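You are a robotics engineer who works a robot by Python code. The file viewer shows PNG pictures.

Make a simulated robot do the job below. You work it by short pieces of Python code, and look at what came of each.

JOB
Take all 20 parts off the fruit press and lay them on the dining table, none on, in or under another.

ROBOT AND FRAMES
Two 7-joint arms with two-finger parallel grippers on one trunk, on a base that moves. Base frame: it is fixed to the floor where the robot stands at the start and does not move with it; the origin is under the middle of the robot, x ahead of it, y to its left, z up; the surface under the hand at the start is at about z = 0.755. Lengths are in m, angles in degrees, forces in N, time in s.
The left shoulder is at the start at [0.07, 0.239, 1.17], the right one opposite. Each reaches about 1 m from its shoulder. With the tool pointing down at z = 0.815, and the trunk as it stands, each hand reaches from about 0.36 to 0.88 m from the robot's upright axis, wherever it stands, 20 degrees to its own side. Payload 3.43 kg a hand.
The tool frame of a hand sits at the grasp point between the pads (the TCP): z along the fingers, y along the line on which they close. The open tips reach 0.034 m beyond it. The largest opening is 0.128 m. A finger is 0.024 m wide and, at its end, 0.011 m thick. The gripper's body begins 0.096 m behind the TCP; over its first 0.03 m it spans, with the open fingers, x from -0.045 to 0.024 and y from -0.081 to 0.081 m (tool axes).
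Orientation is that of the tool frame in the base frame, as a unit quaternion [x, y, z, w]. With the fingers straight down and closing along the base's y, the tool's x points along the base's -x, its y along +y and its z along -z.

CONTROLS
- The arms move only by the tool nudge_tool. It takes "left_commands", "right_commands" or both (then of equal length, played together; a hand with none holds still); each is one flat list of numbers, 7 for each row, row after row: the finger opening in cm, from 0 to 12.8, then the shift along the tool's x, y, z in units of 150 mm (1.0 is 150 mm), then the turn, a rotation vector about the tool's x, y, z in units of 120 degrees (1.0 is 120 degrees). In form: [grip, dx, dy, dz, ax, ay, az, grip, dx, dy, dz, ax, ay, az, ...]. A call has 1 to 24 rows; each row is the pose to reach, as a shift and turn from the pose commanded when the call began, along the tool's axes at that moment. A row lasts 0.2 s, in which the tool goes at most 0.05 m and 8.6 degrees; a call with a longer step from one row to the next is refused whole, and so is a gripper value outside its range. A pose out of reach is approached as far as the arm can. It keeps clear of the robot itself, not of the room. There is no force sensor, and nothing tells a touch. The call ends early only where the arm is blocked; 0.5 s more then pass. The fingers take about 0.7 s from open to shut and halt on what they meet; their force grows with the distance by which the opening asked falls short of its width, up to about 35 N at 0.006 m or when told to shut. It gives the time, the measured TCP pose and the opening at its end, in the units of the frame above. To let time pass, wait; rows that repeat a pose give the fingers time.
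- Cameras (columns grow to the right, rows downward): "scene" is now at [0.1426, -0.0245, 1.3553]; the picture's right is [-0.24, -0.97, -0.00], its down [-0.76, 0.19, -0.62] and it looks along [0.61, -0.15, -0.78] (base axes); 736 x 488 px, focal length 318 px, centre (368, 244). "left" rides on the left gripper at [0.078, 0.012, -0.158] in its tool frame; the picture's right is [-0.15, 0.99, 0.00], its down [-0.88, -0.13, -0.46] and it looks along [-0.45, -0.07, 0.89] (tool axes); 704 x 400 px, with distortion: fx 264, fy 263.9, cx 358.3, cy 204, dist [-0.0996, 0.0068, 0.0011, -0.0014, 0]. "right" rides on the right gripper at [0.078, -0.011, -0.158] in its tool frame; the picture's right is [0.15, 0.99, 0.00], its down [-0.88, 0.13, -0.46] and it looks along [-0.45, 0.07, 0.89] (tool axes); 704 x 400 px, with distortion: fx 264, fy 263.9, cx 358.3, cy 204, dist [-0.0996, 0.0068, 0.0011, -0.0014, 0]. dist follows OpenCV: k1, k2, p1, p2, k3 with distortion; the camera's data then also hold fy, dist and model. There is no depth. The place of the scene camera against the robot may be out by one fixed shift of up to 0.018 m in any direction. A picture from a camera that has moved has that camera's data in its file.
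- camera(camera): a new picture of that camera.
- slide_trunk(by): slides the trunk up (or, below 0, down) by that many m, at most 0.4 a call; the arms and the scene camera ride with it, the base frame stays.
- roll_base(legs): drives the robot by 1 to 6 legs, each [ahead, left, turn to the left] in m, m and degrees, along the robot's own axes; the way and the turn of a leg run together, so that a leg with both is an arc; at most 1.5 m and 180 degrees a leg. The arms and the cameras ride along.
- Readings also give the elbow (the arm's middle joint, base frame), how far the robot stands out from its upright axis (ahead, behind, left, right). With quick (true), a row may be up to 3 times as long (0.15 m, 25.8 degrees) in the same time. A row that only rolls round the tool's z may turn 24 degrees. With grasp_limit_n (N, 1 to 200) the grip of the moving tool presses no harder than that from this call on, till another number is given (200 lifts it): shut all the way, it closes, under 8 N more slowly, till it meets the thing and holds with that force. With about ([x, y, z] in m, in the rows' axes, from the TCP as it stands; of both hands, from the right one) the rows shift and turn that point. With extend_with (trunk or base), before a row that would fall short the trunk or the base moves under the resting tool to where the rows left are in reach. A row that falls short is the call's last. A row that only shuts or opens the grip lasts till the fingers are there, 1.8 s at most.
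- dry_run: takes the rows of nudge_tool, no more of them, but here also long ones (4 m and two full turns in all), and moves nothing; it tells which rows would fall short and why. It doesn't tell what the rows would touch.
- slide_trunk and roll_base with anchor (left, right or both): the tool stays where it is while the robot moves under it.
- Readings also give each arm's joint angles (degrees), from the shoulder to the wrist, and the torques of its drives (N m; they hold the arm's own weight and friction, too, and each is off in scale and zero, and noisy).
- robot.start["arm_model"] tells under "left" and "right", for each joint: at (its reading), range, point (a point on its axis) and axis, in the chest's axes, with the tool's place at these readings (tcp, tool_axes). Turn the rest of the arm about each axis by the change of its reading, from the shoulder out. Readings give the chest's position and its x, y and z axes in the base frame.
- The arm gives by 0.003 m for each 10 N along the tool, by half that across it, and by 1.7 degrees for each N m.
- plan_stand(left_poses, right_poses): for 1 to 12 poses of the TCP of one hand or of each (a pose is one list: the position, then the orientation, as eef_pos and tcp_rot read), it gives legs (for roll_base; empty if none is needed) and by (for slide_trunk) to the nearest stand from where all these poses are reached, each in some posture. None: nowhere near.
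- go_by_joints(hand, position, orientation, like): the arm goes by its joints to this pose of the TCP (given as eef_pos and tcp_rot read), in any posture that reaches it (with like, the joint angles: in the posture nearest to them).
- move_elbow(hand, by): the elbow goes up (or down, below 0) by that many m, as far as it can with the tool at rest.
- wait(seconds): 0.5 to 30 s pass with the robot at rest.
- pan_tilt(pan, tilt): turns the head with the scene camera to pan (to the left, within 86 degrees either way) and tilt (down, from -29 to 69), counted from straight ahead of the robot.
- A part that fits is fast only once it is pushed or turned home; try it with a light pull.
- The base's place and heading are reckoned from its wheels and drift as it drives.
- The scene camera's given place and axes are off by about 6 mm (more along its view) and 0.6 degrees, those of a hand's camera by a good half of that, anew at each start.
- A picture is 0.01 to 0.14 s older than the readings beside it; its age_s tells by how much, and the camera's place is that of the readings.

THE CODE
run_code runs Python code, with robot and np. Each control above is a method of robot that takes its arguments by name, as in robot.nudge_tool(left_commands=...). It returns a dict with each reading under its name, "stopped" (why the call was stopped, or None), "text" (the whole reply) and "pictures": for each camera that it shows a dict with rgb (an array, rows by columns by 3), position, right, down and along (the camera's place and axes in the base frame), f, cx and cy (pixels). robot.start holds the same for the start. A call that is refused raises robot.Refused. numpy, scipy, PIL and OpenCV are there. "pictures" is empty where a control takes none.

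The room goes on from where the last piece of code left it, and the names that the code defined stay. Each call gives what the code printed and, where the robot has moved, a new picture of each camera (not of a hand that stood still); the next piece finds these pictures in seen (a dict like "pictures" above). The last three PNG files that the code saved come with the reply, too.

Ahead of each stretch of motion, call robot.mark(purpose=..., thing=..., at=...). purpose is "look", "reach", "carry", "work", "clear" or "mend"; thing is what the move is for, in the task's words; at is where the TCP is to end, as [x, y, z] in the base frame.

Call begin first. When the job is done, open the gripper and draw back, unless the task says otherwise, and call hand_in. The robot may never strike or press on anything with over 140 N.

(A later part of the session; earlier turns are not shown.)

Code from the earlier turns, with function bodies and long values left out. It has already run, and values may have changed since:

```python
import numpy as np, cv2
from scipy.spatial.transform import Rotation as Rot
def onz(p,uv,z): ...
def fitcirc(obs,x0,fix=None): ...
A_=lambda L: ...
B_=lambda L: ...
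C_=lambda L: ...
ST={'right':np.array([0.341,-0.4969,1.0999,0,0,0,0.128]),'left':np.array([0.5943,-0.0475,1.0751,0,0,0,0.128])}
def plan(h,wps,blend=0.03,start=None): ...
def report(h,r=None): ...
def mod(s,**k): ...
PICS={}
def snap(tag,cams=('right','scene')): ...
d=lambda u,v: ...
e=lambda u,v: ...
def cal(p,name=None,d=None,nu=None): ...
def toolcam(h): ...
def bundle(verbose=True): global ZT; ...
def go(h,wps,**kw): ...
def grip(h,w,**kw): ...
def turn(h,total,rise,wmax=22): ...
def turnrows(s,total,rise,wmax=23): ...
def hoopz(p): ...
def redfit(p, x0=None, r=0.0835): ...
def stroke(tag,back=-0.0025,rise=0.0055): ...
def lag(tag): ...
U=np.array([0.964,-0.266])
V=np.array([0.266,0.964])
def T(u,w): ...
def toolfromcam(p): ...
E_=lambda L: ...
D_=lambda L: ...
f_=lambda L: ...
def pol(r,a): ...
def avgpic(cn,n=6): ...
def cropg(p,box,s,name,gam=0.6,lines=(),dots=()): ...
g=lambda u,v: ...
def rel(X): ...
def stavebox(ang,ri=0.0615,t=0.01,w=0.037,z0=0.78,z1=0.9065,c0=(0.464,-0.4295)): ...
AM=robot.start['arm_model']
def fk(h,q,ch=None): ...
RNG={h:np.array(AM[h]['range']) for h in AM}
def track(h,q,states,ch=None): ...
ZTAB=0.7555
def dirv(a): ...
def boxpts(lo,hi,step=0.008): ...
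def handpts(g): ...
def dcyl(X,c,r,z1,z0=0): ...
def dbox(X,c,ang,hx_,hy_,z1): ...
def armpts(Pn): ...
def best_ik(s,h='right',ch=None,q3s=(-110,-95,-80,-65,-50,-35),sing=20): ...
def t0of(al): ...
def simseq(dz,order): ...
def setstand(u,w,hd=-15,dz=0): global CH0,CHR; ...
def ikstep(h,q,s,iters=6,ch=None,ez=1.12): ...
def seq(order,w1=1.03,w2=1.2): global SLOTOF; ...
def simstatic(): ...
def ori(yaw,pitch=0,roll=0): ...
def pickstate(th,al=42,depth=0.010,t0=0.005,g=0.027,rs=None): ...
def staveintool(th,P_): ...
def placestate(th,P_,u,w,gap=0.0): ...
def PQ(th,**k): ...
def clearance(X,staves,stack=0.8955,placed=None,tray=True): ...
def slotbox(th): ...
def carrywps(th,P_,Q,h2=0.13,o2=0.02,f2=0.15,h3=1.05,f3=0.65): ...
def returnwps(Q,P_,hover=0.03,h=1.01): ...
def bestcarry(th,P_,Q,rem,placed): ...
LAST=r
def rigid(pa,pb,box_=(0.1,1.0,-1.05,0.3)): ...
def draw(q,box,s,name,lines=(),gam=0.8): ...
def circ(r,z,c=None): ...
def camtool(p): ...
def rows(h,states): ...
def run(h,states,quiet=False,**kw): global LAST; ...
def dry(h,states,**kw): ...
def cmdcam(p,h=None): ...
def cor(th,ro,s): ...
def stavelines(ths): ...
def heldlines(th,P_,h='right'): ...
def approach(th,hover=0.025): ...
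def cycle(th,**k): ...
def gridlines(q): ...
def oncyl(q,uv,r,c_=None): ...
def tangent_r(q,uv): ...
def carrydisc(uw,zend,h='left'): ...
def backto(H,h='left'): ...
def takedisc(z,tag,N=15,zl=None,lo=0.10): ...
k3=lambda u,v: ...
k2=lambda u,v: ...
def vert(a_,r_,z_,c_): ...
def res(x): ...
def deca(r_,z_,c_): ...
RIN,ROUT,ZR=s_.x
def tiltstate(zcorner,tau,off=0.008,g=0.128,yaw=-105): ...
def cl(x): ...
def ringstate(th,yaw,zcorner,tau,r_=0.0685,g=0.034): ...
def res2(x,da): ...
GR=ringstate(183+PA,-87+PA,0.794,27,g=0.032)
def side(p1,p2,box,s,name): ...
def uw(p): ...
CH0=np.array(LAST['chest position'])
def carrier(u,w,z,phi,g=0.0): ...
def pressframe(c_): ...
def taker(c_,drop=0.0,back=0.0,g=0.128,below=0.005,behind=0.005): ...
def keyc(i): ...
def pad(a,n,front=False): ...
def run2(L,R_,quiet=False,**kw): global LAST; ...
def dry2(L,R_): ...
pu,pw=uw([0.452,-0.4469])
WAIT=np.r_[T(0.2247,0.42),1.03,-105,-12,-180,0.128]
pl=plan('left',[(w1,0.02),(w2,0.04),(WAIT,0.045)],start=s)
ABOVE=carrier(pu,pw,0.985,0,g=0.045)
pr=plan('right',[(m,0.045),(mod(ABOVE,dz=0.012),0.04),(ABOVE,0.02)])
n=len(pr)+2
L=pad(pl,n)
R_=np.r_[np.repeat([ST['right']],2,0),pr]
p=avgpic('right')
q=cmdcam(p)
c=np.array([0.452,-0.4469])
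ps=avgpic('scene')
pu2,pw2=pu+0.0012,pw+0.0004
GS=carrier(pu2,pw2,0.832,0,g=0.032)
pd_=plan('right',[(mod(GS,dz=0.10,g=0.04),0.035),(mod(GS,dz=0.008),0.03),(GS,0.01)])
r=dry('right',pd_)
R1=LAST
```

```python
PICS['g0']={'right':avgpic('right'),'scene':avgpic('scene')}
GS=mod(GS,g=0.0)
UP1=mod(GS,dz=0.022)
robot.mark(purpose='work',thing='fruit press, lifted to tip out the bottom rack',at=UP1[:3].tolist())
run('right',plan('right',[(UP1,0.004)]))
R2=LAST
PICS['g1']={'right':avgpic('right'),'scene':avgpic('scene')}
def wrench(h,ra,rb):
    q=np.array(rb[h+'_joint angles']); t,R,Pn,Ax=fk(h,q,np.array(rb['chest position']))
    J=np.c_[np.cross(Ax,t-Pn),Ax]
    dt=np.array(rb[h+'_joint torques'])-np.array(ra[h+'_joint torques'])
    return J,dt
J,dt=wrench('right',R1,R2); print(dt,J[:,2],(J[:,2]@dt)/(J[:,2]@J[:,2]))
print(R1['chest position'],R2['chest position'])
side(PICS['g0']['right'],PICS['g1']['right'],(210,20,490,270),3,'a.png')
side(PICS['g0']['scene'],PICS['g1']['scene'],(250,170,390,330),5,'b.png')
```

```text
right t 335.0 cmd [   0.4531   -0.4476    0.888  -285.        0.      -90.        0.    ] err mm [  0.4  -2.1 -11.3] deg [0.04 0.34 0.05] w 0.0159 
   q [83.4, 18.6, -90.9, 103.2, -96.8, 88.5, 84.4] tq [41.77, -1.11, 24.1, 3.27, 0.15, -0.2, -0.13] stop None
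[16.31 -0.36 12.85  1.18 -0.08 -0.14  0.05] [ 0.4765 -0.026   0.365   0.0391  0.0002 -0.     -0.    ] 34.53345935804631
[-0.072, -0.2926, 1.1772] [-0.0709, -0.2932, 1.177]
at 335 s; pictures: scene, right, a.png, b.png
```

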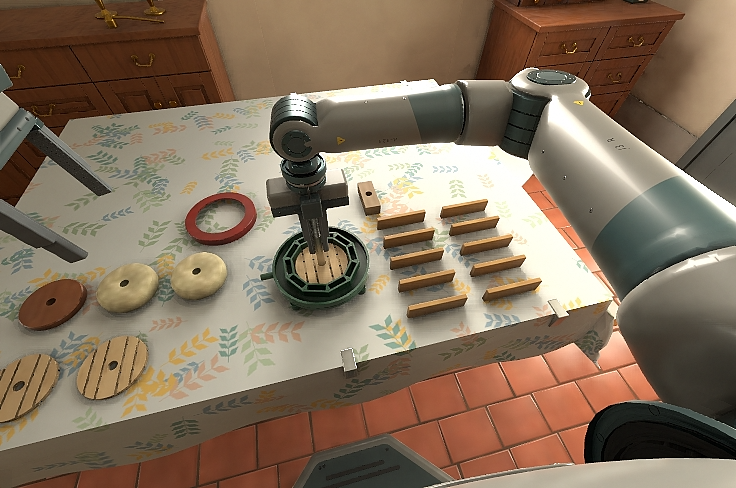

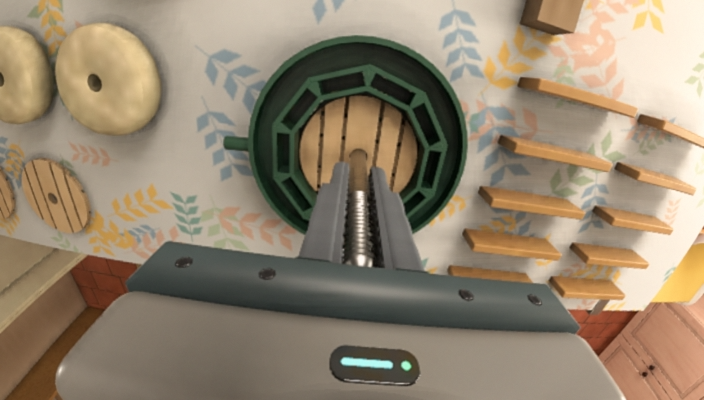

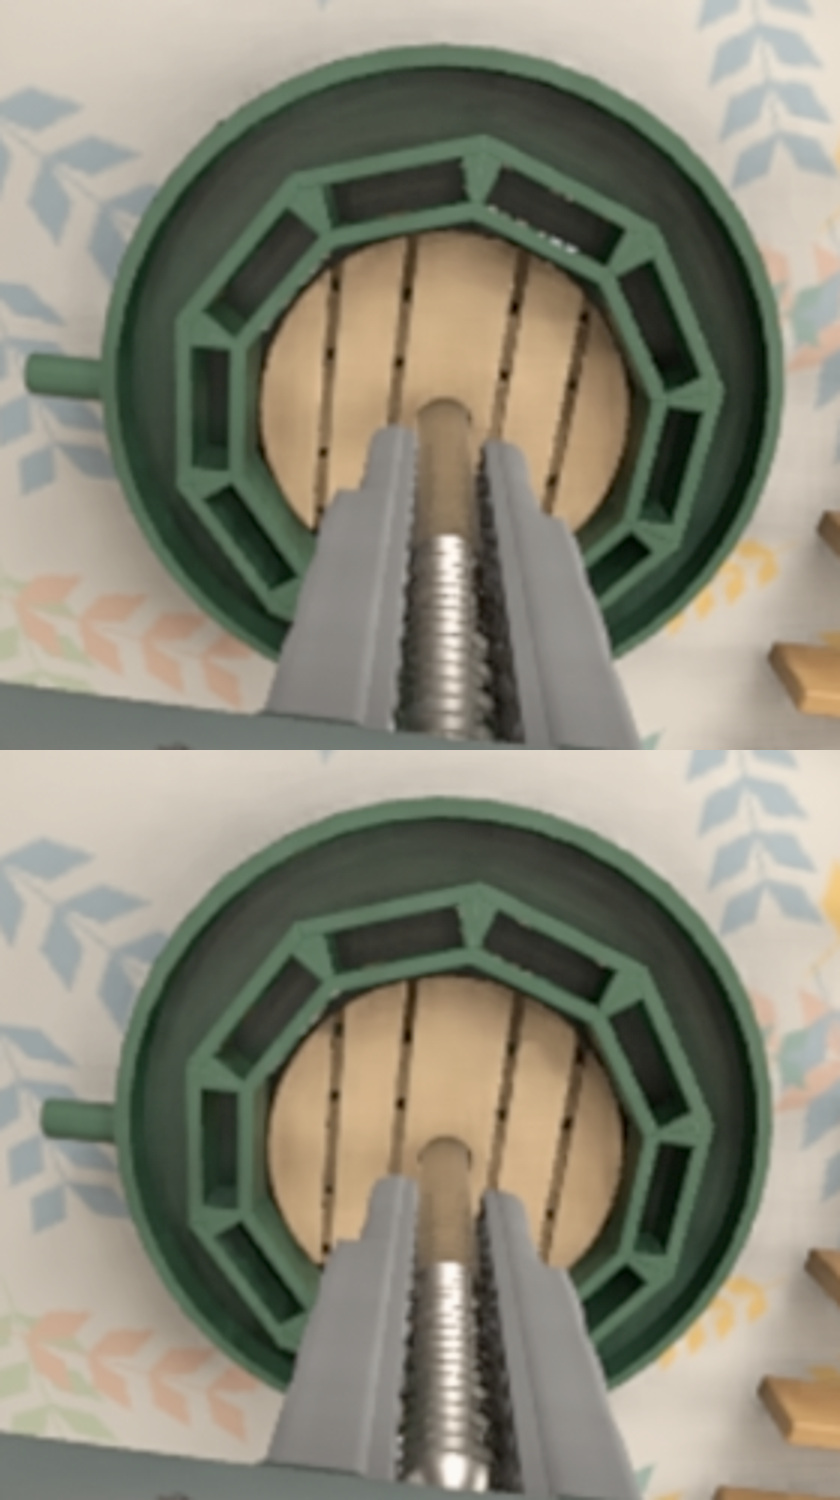

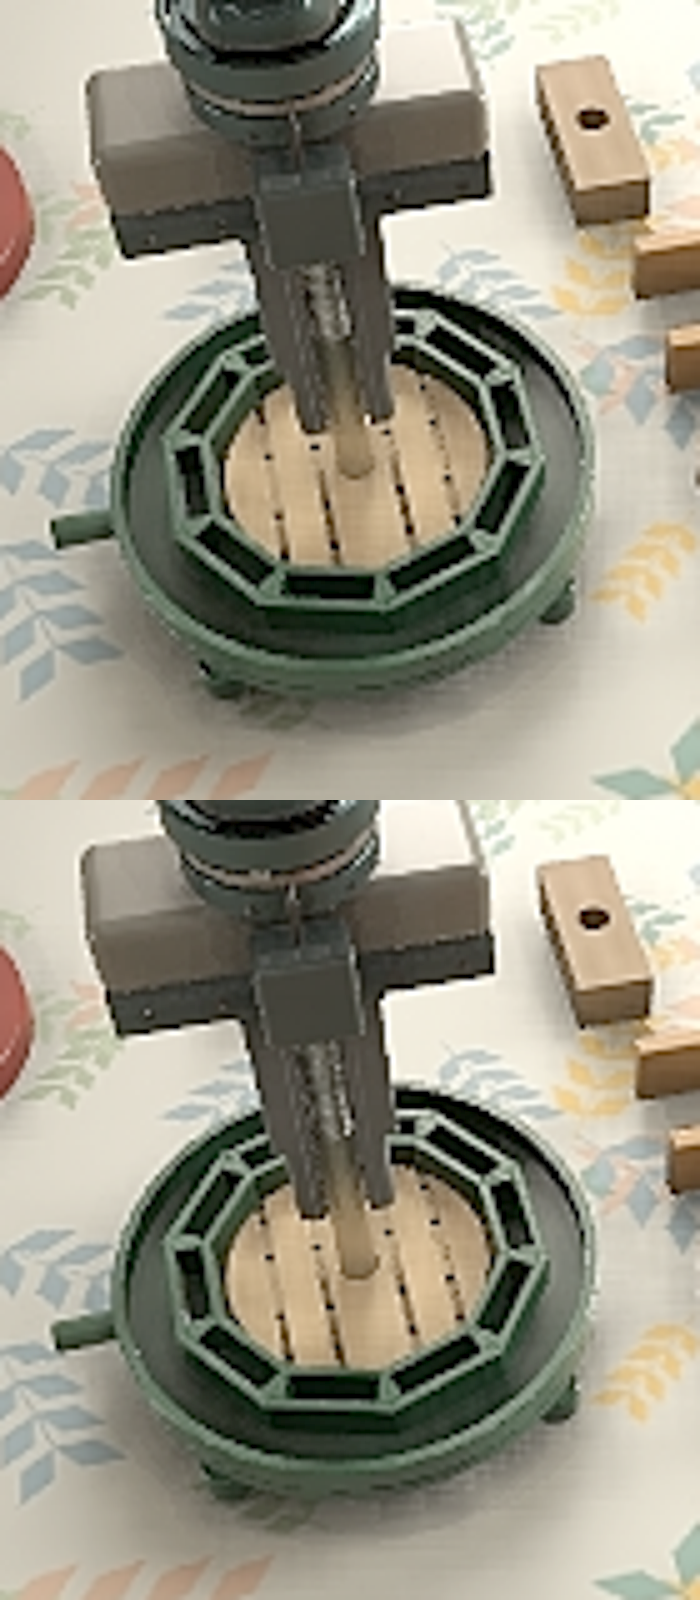

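```python
print(list(PICS.keys()))
pr_=PICS['resume']['right']
draw(cal(pr_,'right'),(385,0,515,70),10,'a.png',[],gam=0.6)
draw(cal(PICS['g1']['scene']),(255,240,385,385),9,'b.png',[],gam=0.55)
```

```text
['mid1', 'hov1', 'nutgrip', 'nut90', 'nut270', 'nut540', 'nut810', 'nut1080', 'nut1350', 'nut1620', 'nutup', 'nutdown', 'wash0', 'wash1', 'wash2', 'wash3', 'wash4', 'blk0', 'blk1', 'blk2', 'hoop0', 'hoop1', 'hoop2', 'hoop3', 'hoop4', 'prebase', 'postbase', 's39h', 's39a', 's39b', 's39c', 's39d', 's39e', 's3h', 's3lift', 's3e', 's-33h', 's-33lift', 's-33e', 's183h', 's183lift', 's183e', 's147h', 's147lift', 's147e', 's-141h', 's-141lift', 's-141e', 's111h', 's111lift', 's111e', 's75h', 's75lift', 's75e', 's-69h', 's-69lift', 's-69e', 's-105h', 's-105lift', 's-105e', 'pl0', 'pl1', 'pl2', 'pl3', 'r1h', 'r1g', 'r1l', 'r1d', 'c1h', 'c1g', 'c1l', 'c1d', 'r2h', 'r2g', 'r2l', 'c2h', 'c2g', 'c2l', 'ring0', 'ring1', 'ring2', 'resume', 'above', 'g0', 'g1']
at 335 s; pictures: a.png, b.png
```

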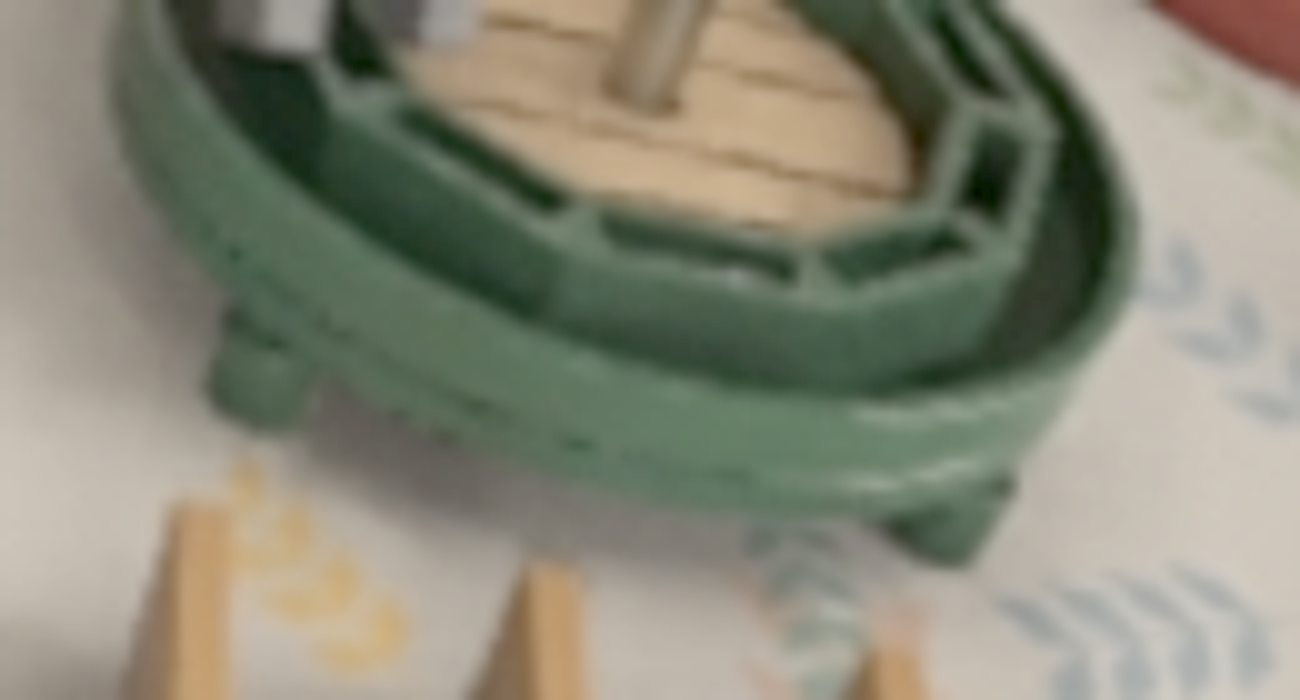

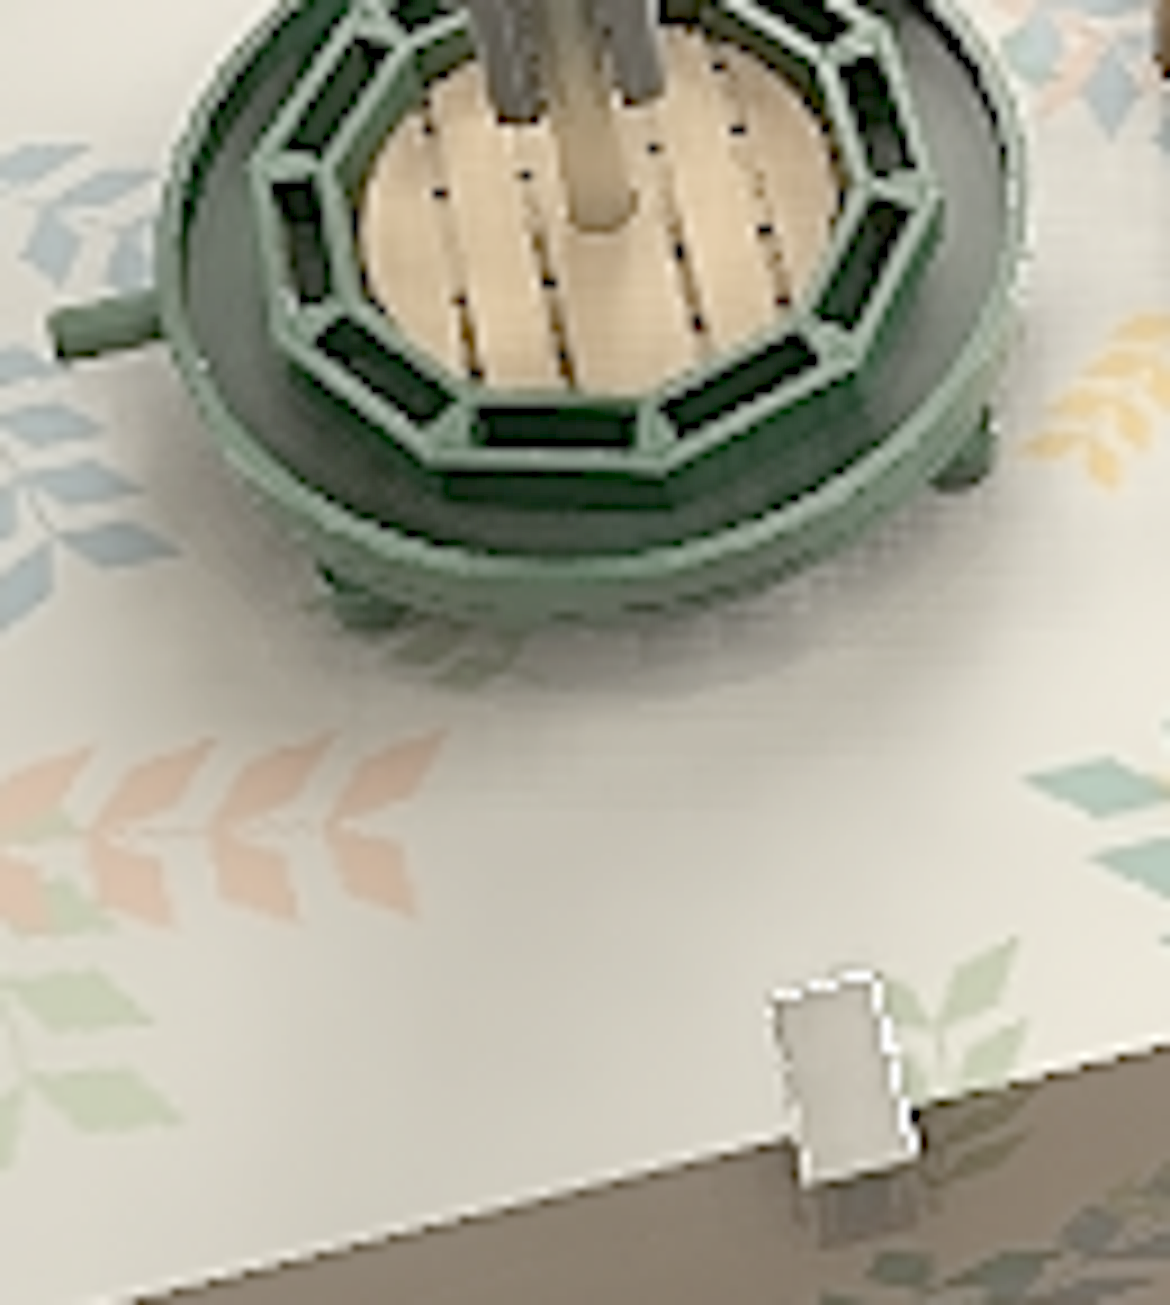

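```python
qs=cal(PICS['g1']['scene']); qr=cal(PICS['resume']['right'],'right')
def unz(px,box,s): return (np.array(px,float)+0.5)/s-0.5+np.array(box[:2])
bs=(255,240,385,385); br=(385,0,515,70)
# spindle foot in both
cs=onz(qs,unz([[600,205]],bs,9),0.7915)[0]; cr=onz(qr,unz([[645,92]],br,10),0.7915)[0]
print('centre scene',cs,uw(cs),'right',cr,uw(cr))
for nm,q_,px,b,s,c_ in [('NL',qs,[366,606],bs,9,cs),('NR',qs,[956,466],bs,9,cs),('NR',qr,[258,402],br,10,cr),('FR',qr,[936,545],br,10,cr)]:
    X=onz(q_,unz([px],b,s),ZTAB)[0]; d_=X[:2]-c_[:2]; print(nm,'u',d_@U,'v',d_@V,'r',np.linalg.norm(d_),'az rel u',np.degrees(np.arctan2(d_@V,d_@U)))
for px in ([130,1302],[790,1140],[920,1108],[1168,1046]): print('edge',uw(onz(qs,unz([px],bs,9),ZTAB)[0]))
for px in ([770,997],[875,972],[806,1185],[920,1155]): print('clip',uw(onz(qs,unz([px],bs,9),ZTAB+0.004)[0]))
def feet(c_,r_=0.097,az0=45,rf=0.008,z=ZTAB): return [circ(rf,z,c_[:2]+r_*dirv(-15+az0+90*k)[:2]) for k in range(4)]
draw(qr,br,10,'a.png',[circ(0.102,0.795,cr),circ(0.102,0.773,cr),deca(0.0817,ZR,cr)]+feet(cr),gam=0.6)
draw(qs,(255,215,385,325),9,'b.png',[circ(0.102,0.795,cs),circ(0.102,0.773,cs),deca(0.0817,ZR,cs)]+feet(cs),gam=0.55)
```

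```text
centre scene [ 0.4538 -0.4522  0.7915] [0.2218 0.7575] right [ 0.4505 -0.4535  0.7915] [0.219  0.7597]
NL u -0.07445878287653807 v 0.06932257863685796 r 0.10173097904930278 az rel u 137.04586840560094
NR u -0.06963208836349806 v -0.07209325231283922 r 0.10022745327853236 az rel u -134.0051169838953
NR u -0.06798592659547475 v -0.07005523016060172 r 0.09761826654346045 az rel u -134.141172937842
FR u 0.07108273550594998 v -0.06863671981746233 r 0.09880914383532824 az rel u -43.99704690057255
edge [0.0045 0.6282]
edge [0.0052 0.7615]
edge [0.0054 0.7889]
edge [0.0059 0.8424]
clip [0.0339 0.7628]
clip [0.0341 0.7855]
clip [-0.0056  0.763 ]
clip [-0.0052  0.7867]
Traceback (most recent call last):
  File "code85", line 13, in <module>
    draw(qr,br,10,'a.png',[circ(0.102,0.795,cr),circ(0.102,0.773,cr),deca(0.0817,ZR,cr)]+feet(cr),gam=0.6)
                                                                     ~~~~^^^^^^^^^^^^^^
  File "code65", line 15, in deca
    def deca(r_,z_,c_): return np.array([vert(-15+36*i,r_,z_,c_) for i in range(11)])
                                         ~~~~^^^^^^^^^^^^^^^^^^^
  File "code65", line 7, in vert
    def vert(a_,r_,z_,c_): return np.r_[np.array(c_)+dirv(a_)[:2]*r_,z_]
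                                        ~~~~~~~~~~~~^~~~~~~~~~~~~~~~
ValueError: operands could not be broadcast together with shapes (3,) (2,)
at 335 s; pictures: none, as the robot has not moved
```

```python
def feet(c_,r_=0.098,az0=46,rf=0.008,z=ZTAB): return [circ(rf,z,c_[:2]+r_*dirv(-15+az0+90*k)[:2]) for k in range(4)]
draw(qr,br,10,'a.png',[circ(0.102,0.795,cr),circ(0.102,0.773,cr),deca(0.0817,ZR,cr[:2])]+feet(cr),gam=0.6)
draw(qs,(255,215,385,325),9,'b.png',[circ(0.102,0.795,cs),circ(0.102,0.773,cs),deca(0.0817,ZR,cs[:2])]+feet(cs),gam=0.55)
```

```text
at 335 s; pictures: a.png, b.png
```

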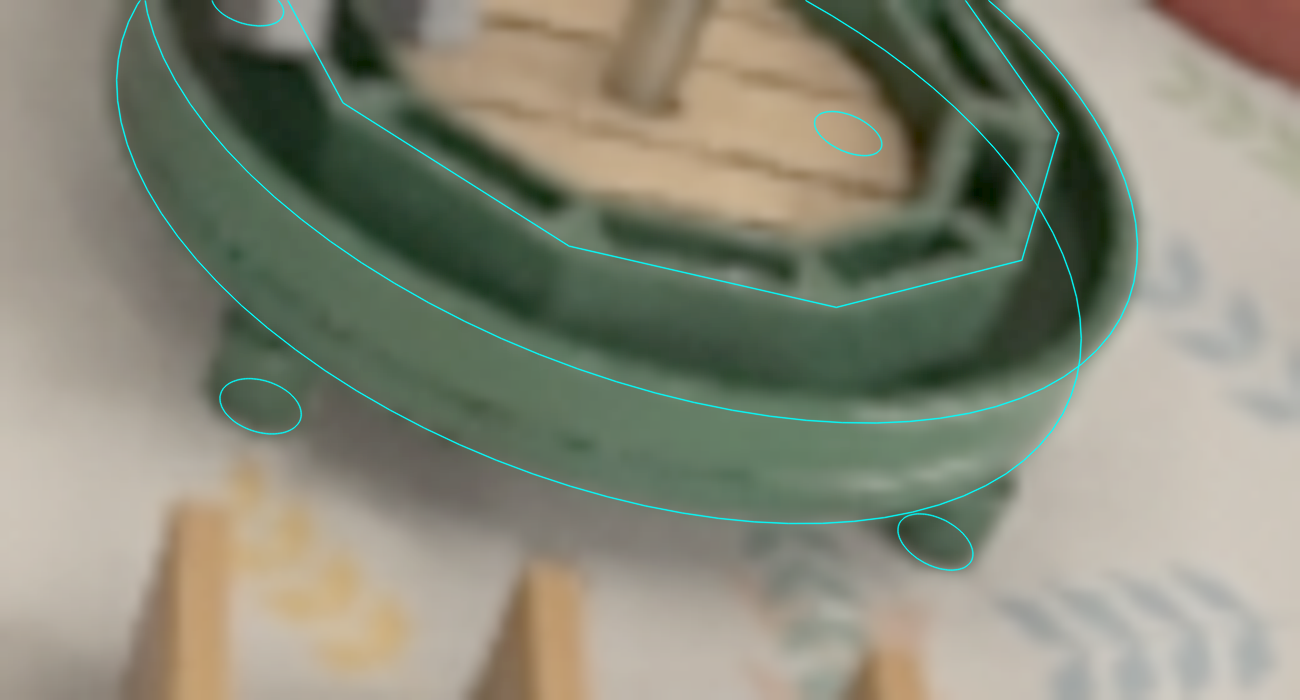

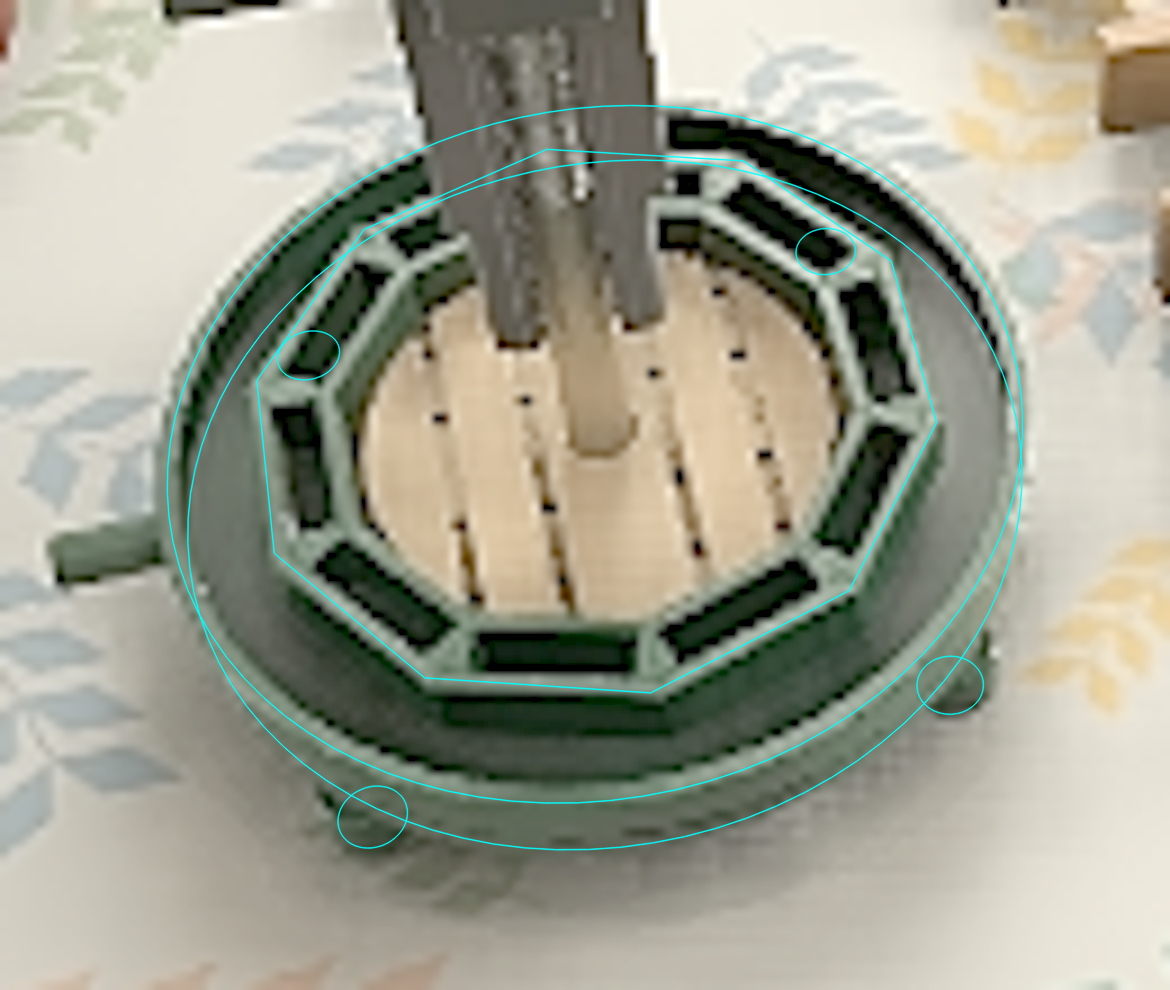

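```python
PIV=[(0.077,0.0),(0.102,0.019),(0.102,0.041)]
PH1=np.degrees(np.arctan2(0.019,0.025)); XP=[0.077,0.077+np.hypot(0.025,0.019),0.077+np.hypot(0.025,0.019)+0.022]
U3=np.r_[U[:2],0]; V3=np.r_[V[:2],0]; Z3=np.array([0,0,1.])
def ppose(phi,u0,w0):
    k=0 if phi<PH1 else (1 if phi<90 else 2); a=np.radians(phi)
    er=-U3*np.cos(a)-Z3*np.sin(a); es=-U3*np.sin(a)+Z3*np.cos(a)
    O=np.r_[T(u0-XP[k],w0),ZTAB]-PIV[k][0]*er-PIV[k][1]*es
    return O,er,es
def holder(phi,u0,w0,stip=0.0765,roll=-270,g=0.0):
    O,er,es=ppose(phi,u0,w0); return np.r_[O+es*(stip+0.034),-375,-phi,roll,g]
def tostate(p,R,g,ref):
    # yaw,pitch,roll of ori() nearest to ref
    z=R.apply([0,0,1]); pit=-np.degrees(np.arccos(np.clip(-z[2],-1,1))); yaw=np.degrees(np.arctan2(z[1],z[0]))
    yaw+=360*np.round((ref[3]-yaw)/360)
    roll=np.degrees((ori(yaw,pit,0).inv()*R).as_rotvec()[2]); roll+=360*np.round((ref[5]-roll)/360)
    return np.r_[p,yaw,pit,roll,g]
def taker2(phi,u0,w0,srack,tau=72,back=0.0,g=0.128,below=0.005,behind=0.010):
    O,er,es=ppose(phi,u0,w0); a=np.radians(tau)
    zt=-V3*np.sin(a)-es*np.cos(a); xt=-V3*np.cos(a)+es*np.sin(a)
    corner=O+es*(srack-below)-V3*behind
    p=corner+0.012*xt-(0.034+back)*zt
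    R=Rot.from_matrix(np.c_[xt,np.cross(zt,xt),zt])
    return tostate(p,R,g,[0,0,0,-105,-63,-180])
u0,w0=0.228,0.735
for ph in (0,20,37,60,90,110,125): 
    h_=holder(ph,u0,w0); t_=taker2(min(ph,90),u0,w0,0.0685); print(ph,uw(h_),h_[2:],'|',uw(t_),t_[2:])
ch=np.array(LAST['chest position']); print(ch,uw(ch),CH0)
qR=np.array(LAST['right_joint angles']); qL=np.array(LAST['left_joint angles'])
for roll in (-270,-90):
  for bk,sd,dz in [(0,0,0),(0.08,0,-0.1),(0.15,0,-0.1),(0.15,0,-0.2),(0.1,0.1,-0.15),(0.1,-0.1,-0.15)]:
    c_=ch-U3*bk+V3*sd+Z3*dz
    pre=[mod(holder(0,u0,w0,roll=-180),roll=-180+(roll+180)*k/6) for k in range(7)]
    S=pre+[holder(ph,u0,w0,roll=roll) for ph in range(0,126,5)]
    q=qR.copy(); out=[]
    for s in S:
        q,ep,er,Pn=ikstep('right',q,s,6,c_,ez=c_[2]-0.1); out.append((q,ep,er,Pn))
    Q=np.array([o[0] for o in out[6:]])
    print(roll,bk,sd,dz,'err',round(max(o[1] for o in out[6:])*1000,1),round(max(o[2] for o in out[6:]),1),'\n   ',np.round(Q[0]),np.round(Q[19]),np.round(Q[-1]),'elbow',np.round(uw(out[-1][3][3]),2),round(out[-1][3][3][2],2))
```

```text
0 [0.228 0.735] [   0.866 -375.       0.    -270.       0.   ] | [0.228  0.7164] [   0.8409 -105.426   -72.     -180.        0.128 ]
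20 [0.1856 0.735 ] [   0.8857 -375.      -20.     -270.        0.    ] | [0.1942 0.7164] [   0.8621  -99.0846  -73.1193 -159.0576    0.128 ]
37 [0.146 0.735] [   0.8901 -375.      -37.     -270.        0.    ] | [0.1611 0.7164] [   0.8701  -94.3617  -75.7124 -141.6083    0.128 ]
60 [0.0914 0.735 ] [   0.8896 -375.      -60.     -270.        0.    ] | [0.1131 0.7164] [   0.877   -89.7099  -81.1119 -118.7702    0.128 ]
90 [0.0281 0.735 ] [   0.8575 -375.      -90.     -270.        0.    ] | [0.0532 0.7164] [  0.8575 -87.426  -90.     -90.       0.128 ]
110 [-0.0026  0.735 ] [   0.8276 -375.     -110.     -270.        0.    ] | [0.0532 0.7164] [  0.8575 -87.426  -90.     -90.       0.128 ]
125 [-0.0178  0.735 ] [   0.7992 -375.     -125.     -270.        0.    ] | [0.0532 0.7164] [  0.8575 -87.426  -90.     -90.       0.128 ]
[-0.0709 -0.2932  1.177 ] [-0.3263  0.7438] [-0.0737 -0.2969  1.1747]
-270 0 0 0 err 319.2 93.0 
    [  78.   16.  -85.   99. -102.   93.   -8.] [  76.  -23. -147.  126. -107.  115.  123.] [  33.  -23. -147.   66. -116.  115.  124.] elbow [-0.08  0.8 ] 0.84
-270 0.08 0 -0.1 err 243.7 88.0 
    [ 83.  11. -75.  83. -99. 103. -21.] [ 101.  -23. -147.  138. -124.  115.  104.] [  66.  -23. -147.   90.  -85.  115.  138.] elbow [0.  0.8] 0.89
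-270 0.15 0 -0.1 err 182.9 69.5 
    [  83.    6.  -72.   65. -104.  103.  -34.] [ 101.  -21. -145.  132. -149.  115.   78.] [  76.  -23. -147.  101. -117.  115.  118.] elbow [-0.04  0.8 ] 0.95
-270 0.15 0 -0.2 err 193.2 67.0 
    [ 93.   5. -72.  61. -96. 107. -35.] [ 115.  -16. -134.  140. -144.  115.   73.] [  93.  -23. -147.  115.  -97.  115.  130.] elbow [-0.02  0.8 ] 0.97
-270 0.1 0.1 -0.15 err 196.0 80.7 
    [ 87.  22. -73.  85. -94. 105. -28.] [ 108.  -23. -147.  144. -134.  115.  107.] [  77.  -23. -147.  113.  -73.  115.  152.] elbow [0.01 0.7 ] 0.91
-270 0.1 -0.1 -0.15 err 283.4 78.9 
    [  88.   -4.  -72.   64. -100.  105.  -24.] [ 110.  -23. -131.  127. -133.  115.   77.] [  77.  -23. -147.   93.  -94.  115.  126.] elbow [0.01 0.9 ] 0.91
-90 0 0 0 err 330.0 124.2 
    [  72.   15.  -78.   99. -106.  100.  170.] [  49.    6. -147.  144. -164.  115.  172.] [  40.  -23. -147.  144. -164.  115.  172.] elbow [-0.03  0.8 ] 0.86
-90 0.08 0 -0.1 err 331.8 116.4 
    [  82.   11.  -74.   83. -100.  104.  159.] [  66.    6. -131.  144. -164.  115.  172.] [  53.  -20. -147.  144. -164.  115.  172.] elbow [-0.04  0.82] 0.82
-90 0.15 0 -0.1 err 307.3 112.1 
    [  82.    6.  -70.   65. -106.  104.  146.] [  72.   12. -122.  144. -164.  115.  172.] [  65.   -2. -147.  144. -164.  115.  172.] elbow [-0.04  0.95] 0.87
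-90 0.15 0 -0.2 err 328.2 108.1 
    [ 92.   5. -72.  61. -97. 107. 145.] [  78.    9. -109.  144. -164.  115.  172.] [  71.   -1. -147.  144. -164.  115.  172.] elbow [-0.01  0.96] 0.81
-90 0.1 0.1 -0.15 err 366.6 120.8 
    [ 87.  22. -73.  85. -94. 105. 152.] [  71.   26. -121.  144. -164.  115.  172.] [  57.   13. -147.  144. -164.  115.  172.] elbow [-0.02  0.96] 0.77
-90 0.1 -0.1 -0.15 err 331.0 111.6 
    [  87.   -4.  -71.   64. -101.  106.  156.] [  72.   -9. -120.  144. -164.  115.  172.] [  61.  -23. -147.  144. -164.  115.  172.] elbow [-0.03  0.9 ] 0.82
at 335 s; pictures: none, as the robot has not moved
```

```python
for roll in (-270,-90):
    pre=[mod(holder(0,u0,w0,roll=-180),roll=-180+(roll+180)*k/3) for k in range(1,4)]
    S=pre+[holder(ph,u0,w0,roll=roll) for ph in np.linspace(6,126,21)]
    print(roll); r=dry('right',S)
def pose7(s): return [float(x) for x in np.r_[s[:3],ori(*s[3:6]).as_quat()]]
for roll in (-270,-90):
    r=robot.plan_stand(right_poses=[pose7(holder(ph,u0,w0,roll=roll)) for ph in (0,30,60,90,110,125)],left_poses=[pose7(taker2(ph,u0,w0,0.0685)) for ph in (0,30,60,90)])
    print(r['text'])
```

```text
-270
right hand would fall short: row 14, 15, 16, 17, 18, 19, 20, 21, 22, 23, 24 (row 14: joint 2, 6 at its end (1 is at the shoulder); short by 0.006 m and 2.0 degrees; another posture of the arm reaches the last pose; with extend_with the robot looks for a place from which the rows are in reach)
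-90
right hand would fall short: row 6, 7, 8, 9, 10, 11, 12, 13, 14, 15, 16, 17, 18, 19, 20, 21, 22, 23, 24 (row 6: joint 6, 7 at its end (1 is at the shoulder); short by 0.011 m and 4.0 degrees; another posture of the arm reaches the last pose; with extend_with the robot looks for a place from which the rows are in reach)
legs: [[0.0, 0.0, -15.0]]
by: 0.0
legs: []
by: 0.0
at 335 s; pictures: scene
```

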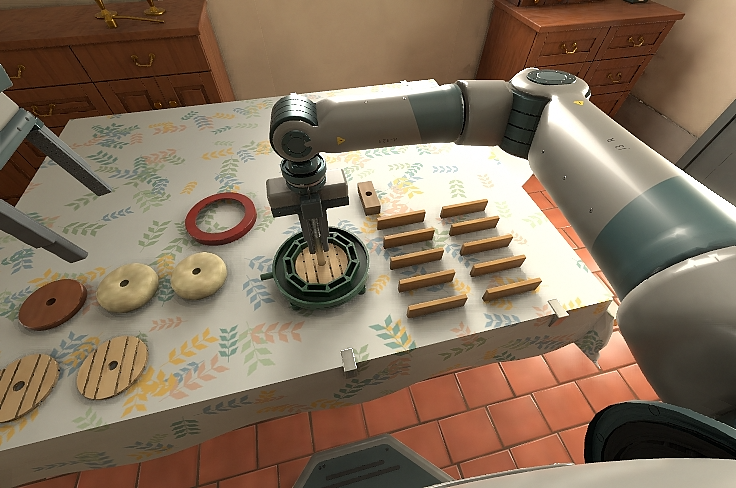

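```python
import time
def rotm(a,t):
    K=np.array([[0,-a[2],a[1]],[a[2],0,-a[0]],[-a[1],a[0],0]]); return np.eye(3)+np.sin(t)*K+(1-np.cos(t))*K@K
MP={h:(np.array(AM[h]['point']),np.array(AM[h]['axis'])/np.linalg.norm(AM[h]['axis'],axis=1)[:,None],np.array(AM[h]['at']),np.array(AM[h]['tcp']),np.array(AM[h]['tool_axes']).T) for h in AM if h in('left','right')}
def fk2(h,q,ch,CR):
    P_,A_,at,tcp,TA=MP[h]; R=CR.copy(); t=ch.copy(); Pn=np.zeros((7,3)); Ax=np.zeros((7,3)); d_=np.radians(q-at)
    for i in range(7):
        Pn[i]=R@P_[i]+t; Ax[i]=R@A_[i]; R=R@rotm(A_[i],d_[i]); t=Pn[i]-R@P_[i]
    return R@tcp+t,R@TA,Pn,Ax
def ik2(h,q,p,Rg,ch,CR,iters=5,gain=1.0):
    lo,hi=RNG[h].T; q=q.copy()
    for it in range(iters+2):
        t,R,Pn,Ax=fk2(h,q,ch,CR); E=Rg@R.T
        e_=np.r_[p-t,0.15*np.array([E[2,1]-E[1,2],E[0,2]-E[2,0],E[1,0]-E[0,1]])]
        J=np.r_[np.cross(Ax,t-Pn).T,0.3*Ax.T]; Jp=J.T@np.linalg.inv(J@J.T+1e-5*np.eye(6))
        gq=(np.exp(-(q-lo)/12)-np.exp(-(hi-q)/12))*12*gain*(it<iters)
        dq=np.degrees(Jp@e_)+(np.eye(7)-Jp@J)@gq
        q=q+np.clip(dq,-15,15)
    t,R,Pn,Ax=fk2(h,q,ch,CR)
    return q,np.linalg.norm(p-t),min((q-lo).min(),(hi-q).min()),Pn
AXY=np.array(LAST['robot x, y, heading'][:2]); CR0=np.array(LAST['chest axes']).T
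def standT(bk,sd,dz,turn):
    Rz=rotm(Z3,np.radians(turn)); a=np.r_[AXY,0]
    return a+Rz@(ch-a)-U3*bk+V3*sd+Z3*dz,Rz@CR0
def sweep(h,S,q0,st,warm=25):
    c_,CR=standT(*st); q=np.array(q0,float); out=[]
    for i,s in enumerate(S):
        q,ep,mg,Pn=ik2(h,q,s[:3],ori(*s[3:6]).as_matrix(),c_,CR,warm if i==0 else 5); out.append((q,ep,mg,Pn))
    return out
t0=time.time()
PHS=list(range(0,126,9))+[126]
res=[]
for bk in (0,0.1,0.2):
  for sd in (0,0.12,0.24):
    for dz in (0,-0.12):
      for turn in (0,):
        o=sweep('right',[holder(ph,u0,w0) for ph in PHS],[78,16,-85,99,-102,93,-8],(bk,sd,dz,turn))
        print(bk,sd,dz,turn,'err',round(max(x[1] for x in o)*1000,1),'margin',[round(x[2]) for x in o[::2]],np.round(o[0][0]),np.round(o[-1][0]),'elz',np.round([x[3][3][2] for x in o[::7]],2))
print(time.time()-t0)
```

```text
0 0 0 0 err 0.3 margin [31, 26, 11, 4, -9, -30, -43, -50] [ 85.  16. -95.  99. -96.  84.  -7.] [  51.  -37. -184.   93. -124.  165.  110.] elz [1.14 1.21 0.93]
0 0 -0.12 0 err 0.2 margin [28, 25, 9, -2, -8, -29, -43, -40] [ 98.  16. -94. 100. -83.  87.  -7.] [  68.  -59. -187.  115.  -80.  146.  140.] elz [1.12 1.24 0.94]
0 0.12 0 0 err 0.0 margin [30, 16, 0, -9, -18, -38, -42, -47] [ 84.  31. -94. 108. -97.  85. -13.] [  49.  -32. -194.  102.  -89.  159.  154.] elz [1.14 1.17 0.91]
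0 0.12 -0.12 0 err 2.8 margin [27, 16, -2, -16, -21, -29, -41, -49] [ 98.  32. -94. 109. -83.  88. -14.] [  59.  -46. -196.  125.  -66.  145.  171.] elz [1.11 1.22 0.87]
0 0.24 0 0 err 1.9 margin [30, 12, -4, -20, -32, -49, -47, -48] [ 83.  46. -92. 111. -97.  85. -25.] [  48.  -15. -195.  105.  -81.  162.  178.] elz [1.14 1.14 0.88]
0 0.24 -0.12 0 err 1.3 margin [25, 12, -7, -23, -39, -47, -57, -61] [ 97.  46. -93. 112. -84.  90. -25.] [  51.  -33. -208.  128.  -62.  139.  191.] elz [1.1  1.02 0.8 ]
0.1 0 0 0 err 0.0 margin [30, 35, 25, 14, -2, -17, -30, -42] [ 85.  11. -93.  77. -94.  85. -24.] [  59.  -31. -179.   89. -151.  157.   88.] elz [1.14 1.19 0.96]
0.1 0 -0.12 0 err 0.1 margin [26, 35, 23, 10, 4, -11, -32, -45] [ 97.  11. -94.  78. -83.  89. -24.] [  77.  -37. -172.  111. -125.  160.  109.] elz [1.11 1.2  0.95]
0.1 0.12 0 0 err 0.1 margin [31, 34, 16, 1, -6, -26, -39, -46] [ 85.  25. -93.  86. -95.  84. -29.] [  59.  -22. -184.   98. -138.  161.  113.] elz [1.14 1.18 0.95]
0.1 0.12 -0.12 0 err 0.4 margin [26, 33, 14, -2, -9, -20, -34, -45] [ 97.  26. -94.  87. -84.  89. -29.] [  72.  -39. -192.  120.  -93.  148.  150.] elz [1.11 1.15 0.92]
0.1 0.24 0 0 err 0.0 margin [31, 31, 12, -8, -25, -33, -46, -47] [ 84.  38. -92.  90. -95.  84. -38.] [  58.  -14. -194.  101. -120.  159.  141.] elz [1.14 1.06 0.93]
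0.1 0.24 -0.12 0 err 0.4 margin [25, 30, 10, -6, -25, -36, -50, -53] [ 97.  38. -94.  90. -85.  90. -38.] [  67.  -24. -200.  124.  -89.  150.  184.] elz [1.1  1.04 0.88]
0.2 0 0 0 err 0.0 margin [23, 35, 34, 12, 2, -7, -22, -30] [ 84.   0. -91.  44. -93.  85. -46.] [  64.  -23. -172.   81. -175.  145.   70.] elz [1.13 1.18 0.98]
0.2 0 -0.12 0 err 0.0 margin [24, 35, 38, 24, 10, -5, -20, -32] [ 95.   1. -92.  46. -85.  91. -45.] [  83.  -34. -174.  103. -142.  147.   95.] elz [1.09 1.16 0.98]
0.2 0.12 0 0 err 0.0 margin [31, 41, 30, 3, -10, -16, -28, -36] [ 85.  15. -92.  58. -93.  84. -47.] [  66.  -11. -174.   90. -179.  151.   79.] elz [1.14 1.16 0.97]
0.2 0.12 -0.12 0 err 0.0 margin [24, 37, 32, 15, -5, -11, -28, -40] [ 95.  16. -94.  59. -84.  91. -47.] [  82.  -21. -179.  112. -147.  155.  105.] elz [1.09 1.11 0.96]
0.2 0.24 0 0 err 0.0 margin [31, 42, 30, -1, -34, -29, -31, -38] [ 84.  27. -91.  62. -93.  84. -55.] [  66.    4. -175.   93. -194.  153.   78.] elz [1.14 1.07 0.97]
0.2 0.24 -0.12 0 err 0.0 margin [24, 37, 28, 11, -17, -29, -34, -46] [ 96.  27. -94.  63. -85.  91. -55.] [  80.   -2. -181.  115. -175.  161.   94.] elz [1.09 1.05 0.95]
1.0817577838897705
at 335 s; pictures: none, as the robot has not moved
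```

```python
rng=np.random.default_rng(0)
def best(h,S,st,n=10):
    lo,hi=RNG[h].T; b=None
    for k in range(n):
        q0=lo+(hi-lo)*(0.2+0.6*rng.random(7))
        c_,CR=standT(*st); q,ep,mg,Pn=ik2(h,q0,S[-1][:3],ori(*S[-1][3:6]).as_matrix(),c_,CR,30)
        if ep>0.002 or mg<0: continue
        o=sweep(h,S[::-1],q,st,3)[::-1]
        sc=min(x[2] for x in o)-1000*max(x[1] for x in o)
        jump=max(np.abs(o[i+1][0]-o[i][0]).max() for i in range(len(o)-1))
        if b is None or sc>b[0]: b=(sc,o,jump)
    return b
t0=time.time()
for roll in (-270,-90):
 for bk in (0,0.1,0.18):
  for sd in (0,0.12,0.24):
    for dz in (0,-0.12):
        b=best('right',[holder(ph,u0,w0,roll=roll) for ph in PHS],(bk,sd,dz,0),8)
        if b is None: print(roll,bk,sd,dz,'none'); continue
        o=b[1]; print(roll,bk,sd,dz,'sc %.0f jump %.0f'%(b[0],b[2]),np.round(o[0][0]).astype(int),np.round(o[7][0]).astype(int),np.round(o[-1][0]).astype(int),'el',np.round(np.r_[uw(o[0][3][3]),o[0][3][3][2]],2),np.round(np.r_[uw(o[-1][3][3]),o[-1][3][3][2]],2))
print(time.time()-t0)
```

```text
-270 0 0 0 sc -15 jump 21 [ 33 -36   0  99 140 130 -96] [-12 -10 -51 140 127  80 -69] [-12  11 -65  93  43  79  24] el [-0.05  0.73  0.9 ] [-0.33  1.04  0.76]
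-270 0 0 -0.12 sc -22 jump 13 [  47  -45    9  100  -58 -136   71] [   6  -22  -57  148  -58 -106   96] [  17   16 -101  115 -114  -96  168] el [-0.01  0.68  0.87] [-0.14  1.07  0.65]
-270 0 0.12 0 sc -13 jump 17 [  37  -36   17  108  128  128 -121] [ -3  13 -48 153 142  92 -58] [ -8  28 -70 102  52  86  24] el [-0.03  0.62  0.91] [-0.3   1.03  0.79]
-270 0 0.12 -0.12 sc -21 jump 34 [  54  -43   26  109  -71 -132   46] [   6  -20  -35  164  -42 -109   79] [-42   0 -22 125   6  44  64] el [0.02 0.58 0.89] [-0.52  0.85  0.72]
-270 0 0.24 0 sc -17 jump 39 [  46  -33   37  111  120  122 -142] [-10  34 -29 158 161  83 -48] [-36 -18  18 105 155 -65 -66] el [0.02 0.52 0.94] [-0.48  0.62  0.83]
-270 0 0.24 -0.12 sc -29 jump 53 [  64  -37   45  112  101  123 -153] [ 22  22 -24 172 180 127 -57] [-43 -17  13 128 154 -48 -62] el [0.07 0.5  0.92] [-0.52  0.62  0.74]
-270 0.1 0 0 sc -8 jump 39 [ 46 -30   4  77 152 123 -87] [  2 -11 -42 131 139  82 -68] [-11   3 -48  89  36  65  36] el [-0.07  0.77  0.94] [-0.42  0.98  0.75]
-270 0.1 0 -0.12 sc -15 jump 17 [ 59 -37  15  78 137 130 -96] [ 18 -17 -44 138 139 105 -77] [  3  14 -69 111  63  69   4] el [-0.05  0.73  0.9 ] [-0.32  1.05  0.64]
-270 0.1 0.12 0 sc -7 jump 25 [  47  -29   20   86  138  122 -109] [  1   1 -29 142 155  83 -72] [-27 -21   3  98 156 -57 -83] el [-0.06  0.66  0.94] [-0.51  0.71  0.8 ]
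-270 0.1 0.12 -0.12 sc -13 jump 26 [  63  -36   33   87  -61 -126   60] [  17  -13  -24  151  -27 -107   90] [-27  -1 -21 120  14  35  60] el [-0.03  0.62  0.92] [-0.53  0.84  0.66]
-270 0.1 0.24 0 sc -9 jump 21 [  59   31  -50   90   62 -110  134] [ -4  -3   1 146   0 -79  86] [-26   9 -11 101  16  53  75] el [-0.02  0.94  1.  ] [-0.52  0.81  0.78]
-270 0.1 0.24 -0.12 sc -22 jump 51 [  71  -32   50   90  109  118 -138] [ 23  24 -19 156 186 110 -58] [-13  40 -44 124  63  64  28] el [0.   0.53 0.95] [-0.41  1.    0.72]
-270 0.18 0 0 sc -4 jump 18 [ 60 -27  12  53 154 111 -83] [ 22   1 -48 122 151  90 -50] [ 19  12 -82  83  73  88  21] el [-0.09  0.79  1.01] [-0.3   1.04  0.78]
-270 0.18 0 -0.12 sc -14 jump 40 [  70  -14  -19   54   16 -123  118] [  26  -15  -36  128  -32 -100  107] [-15 -14 -26 105  11  35  53] el [-0.04  0.87  0.95] [-0.52  0.87  0.65]
-270 0.18 0.12 0 sc -3 jump 21 [ 57 -23  22  65 146 115 -99] [ 16  12 -35 131 163  86 -56] [  2  21 -55  92  57  71  34] el [-0.09  0.7   0.99] [-0.4   0.99  0.77]
-270 0.18 0.12 -0.12 sc -8 jump 26 [  70  -28   33   66  131  121 -107] [ 24  -8 -20 139 161 102 -82] [-20 -20  -3 114 151 -33 -79] el [-0.07  0.67  0.95] [-0.55  0.71  0.67]
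-270 0.18 0.24 0 sc -4 jump 40 [  57   14  -26   68   33 -117  110] [  6  -6   3 135   0 -78  83] [-11  22 -29  95  42  58  56] el [-0.07  0.83  0.97] [-0.49  0.89  0.78]
-270 0.18 0.24 -0.12 sc -3 jump 22 [  84   28  -70   69   79 -104  128] [  25   17  -13  143    6 -102  112] [-18  -9   7 117 -24  30 112] el [-0.05  0.92  1.03] [-0.54  0.68  0.65]
-90 0 0 0 sc -16 jump 41 [  33  -36   -1   99  -39 -131  -96] [-25 -22 -43 140 -50 -64 -82] [ -31   -6  -33   93    8   64 -126] el [-0.04  0.73  0.9 ] [-0.45  0.92  0.8 ]
-90 0 0 -0.12 sc -22 jump 21 [  47  -45    9  100  -58 -136 -109] [   3  -23  -56  148  -58 -103  -86] [ -13   13  -67  115 -133  -66    7] el [-0.01  0.68  0.87] [-0.34  1.05  0.64]
-90 0 0.12 0 sc -13 jump 22 [  37  -36   17  108  -52 -128 -121] [-10   6 -40 153 -37 -85 -67] [ -19   22  -53  102 -139  -76   34] el [-0.03  0.62  0.91] [-0.38  1.    0.79]
-90 0 0.12 -0.12 sc -21 jump 28 [ 54 -43  26 109 109 132  46] [  7 -19 -36 164 138 110  80] [-47 -19  -7 125 156 -48  97] el [0.02 0.58 0.89] [-0.53  0.72  0.76]
-90 0 0.24 0 sc -14 jump 21 [ 67  44 -69 111  76 -99 -28] [  8  49 -55 158 -25 -92 -26] [  -4   43  -76  105 -122  -96   30] el [0.05 1.02 1.06] [-0.28  1.01  0.84]
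-90 0 0.24 -0.12 sc -29 jump 37 [ 91  46 -84 112  93 -96 -25] [  22   22  -24  172    0 -127  -57] [ -30   39  -40  128 -131  -67   32] el [0.06 1.03 1.07] [-0.41  0.99  0.75]
-90 0.1 0 0 sc -12 jump 17 [  48  -16  -16   77    3 -127  -66] [  6  -6 -46 131 -40 -87 -62] [   1   11  -67   89 -126  -78   23] el [-0.04  0.85  0.93] [-0.34  1.03  0.75]
-90 0.1 0 -0.12 sc -16 jump 35 [  59  -36   14   78  -41 -131  -95] [  17  -19  -43  138  -42 -104  -79] [ -26  -12  -29  111    6   39 -126] el [-0.04  0.73  0.9 ] [-0.52  0.87  0.67]
-90 0.1 0.12 0 sc -2 jump 16 [  69   23  -67   86   69 -102  -33] [ 19  22 -52 142 -23 -97 -41] [  12   29  -84   98 -112  -92   21] el [0.02 1.   1.04] [-0.27  1.04  0.8 ]
-90 0.1 0.12 -0.12 sc -13 jump 15 [  63  -36   33   87  -61 -126 -120] [  23   -1  -32  151  -23 -114  -74] [   8   32  -74  120 -110  -78    7] el [-0.03  0.62  0.92] [-0.3   1.06  0.68]
-90 0.1 0.24 0 sc -2 jump 19 [ 70  36 -70  90  74 -98 -41] [ 26  51 -57 146 -11 -87 -20] [   8   42  -78  101 -111  -93   32] el [-0.01  0.97  1.07] [-0.3   1.    0.84]
-90 0.1 0.24 -0.12 sc -15 jump 23 [  87   38  -78   90   88 -100  -38] [  28   34  -28  156    8 -109  -45] [ -15   38  -41  124 -119  -62   29] el [-0.    0.98  1.05] [-0.43  0.99  0.71]
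-90 0.18 0 0 sc 2 jump 18 [  66   -4  -44   53   40 -107  -52] [ 23   2 -50 122 -28 -91 -48] [  17   12  -79   83 -109  -86   21] el [-0.04  0.92  1.03] [-0.31  1.04  0.77]
-90 0.18 0 -0.12 sc -12 jump 21 [  71  -12  -22   54   20 -123  -60] [  28  -12  -38  128  -30 -102  -69] [   4    9  -56  105 -119  -58   12] el [-0.04  0.88  0.95] [-0.39  1.02  0.63]
-90 0.18 0.12 0 sc 11 jump 16 [  72   15  -64   65   64 -100  -47] [ 31  26 -55 131 -13 -92 -32] [  20   27  -84   92 -104  -91   26] el [-0.04  0.94  1.06] [-0.3   1.03  0.81]
-90 0.18 0.12 -0.12 sc -6 jump 19 [  86   17  -73   66   79 -103  -43] [  34   11  -36  139   -9 -108  -56] [  13   30  -68  114 -105  -73   12] el [-0.02  0.95  1.04] [-0.34  1.05  0.68]
-90 0.18 0.24 0 sc 8 jump 21 [  70   27  -62   68   67 -100  -55] [ 23  42 -42 135  -3 -79 -33] [   1   34  -54   95 -118  -74   42] el [-0.06  0.91  1.06] [-0.41  0.96  0.81]
-90 0.18 0.24 -0.12 sc -3 jump 19 [  87   29  -76   69   83 -100  -51] [ 43  45 -45 143  13 -95 -30] [  10   45  -63  117 -103  -75   24] el [-0.05  0.92  1.05] [-0.37  1.02  0.74]
11.445977449417114
at 335 s; pictures: none, as the robot has not moved
```

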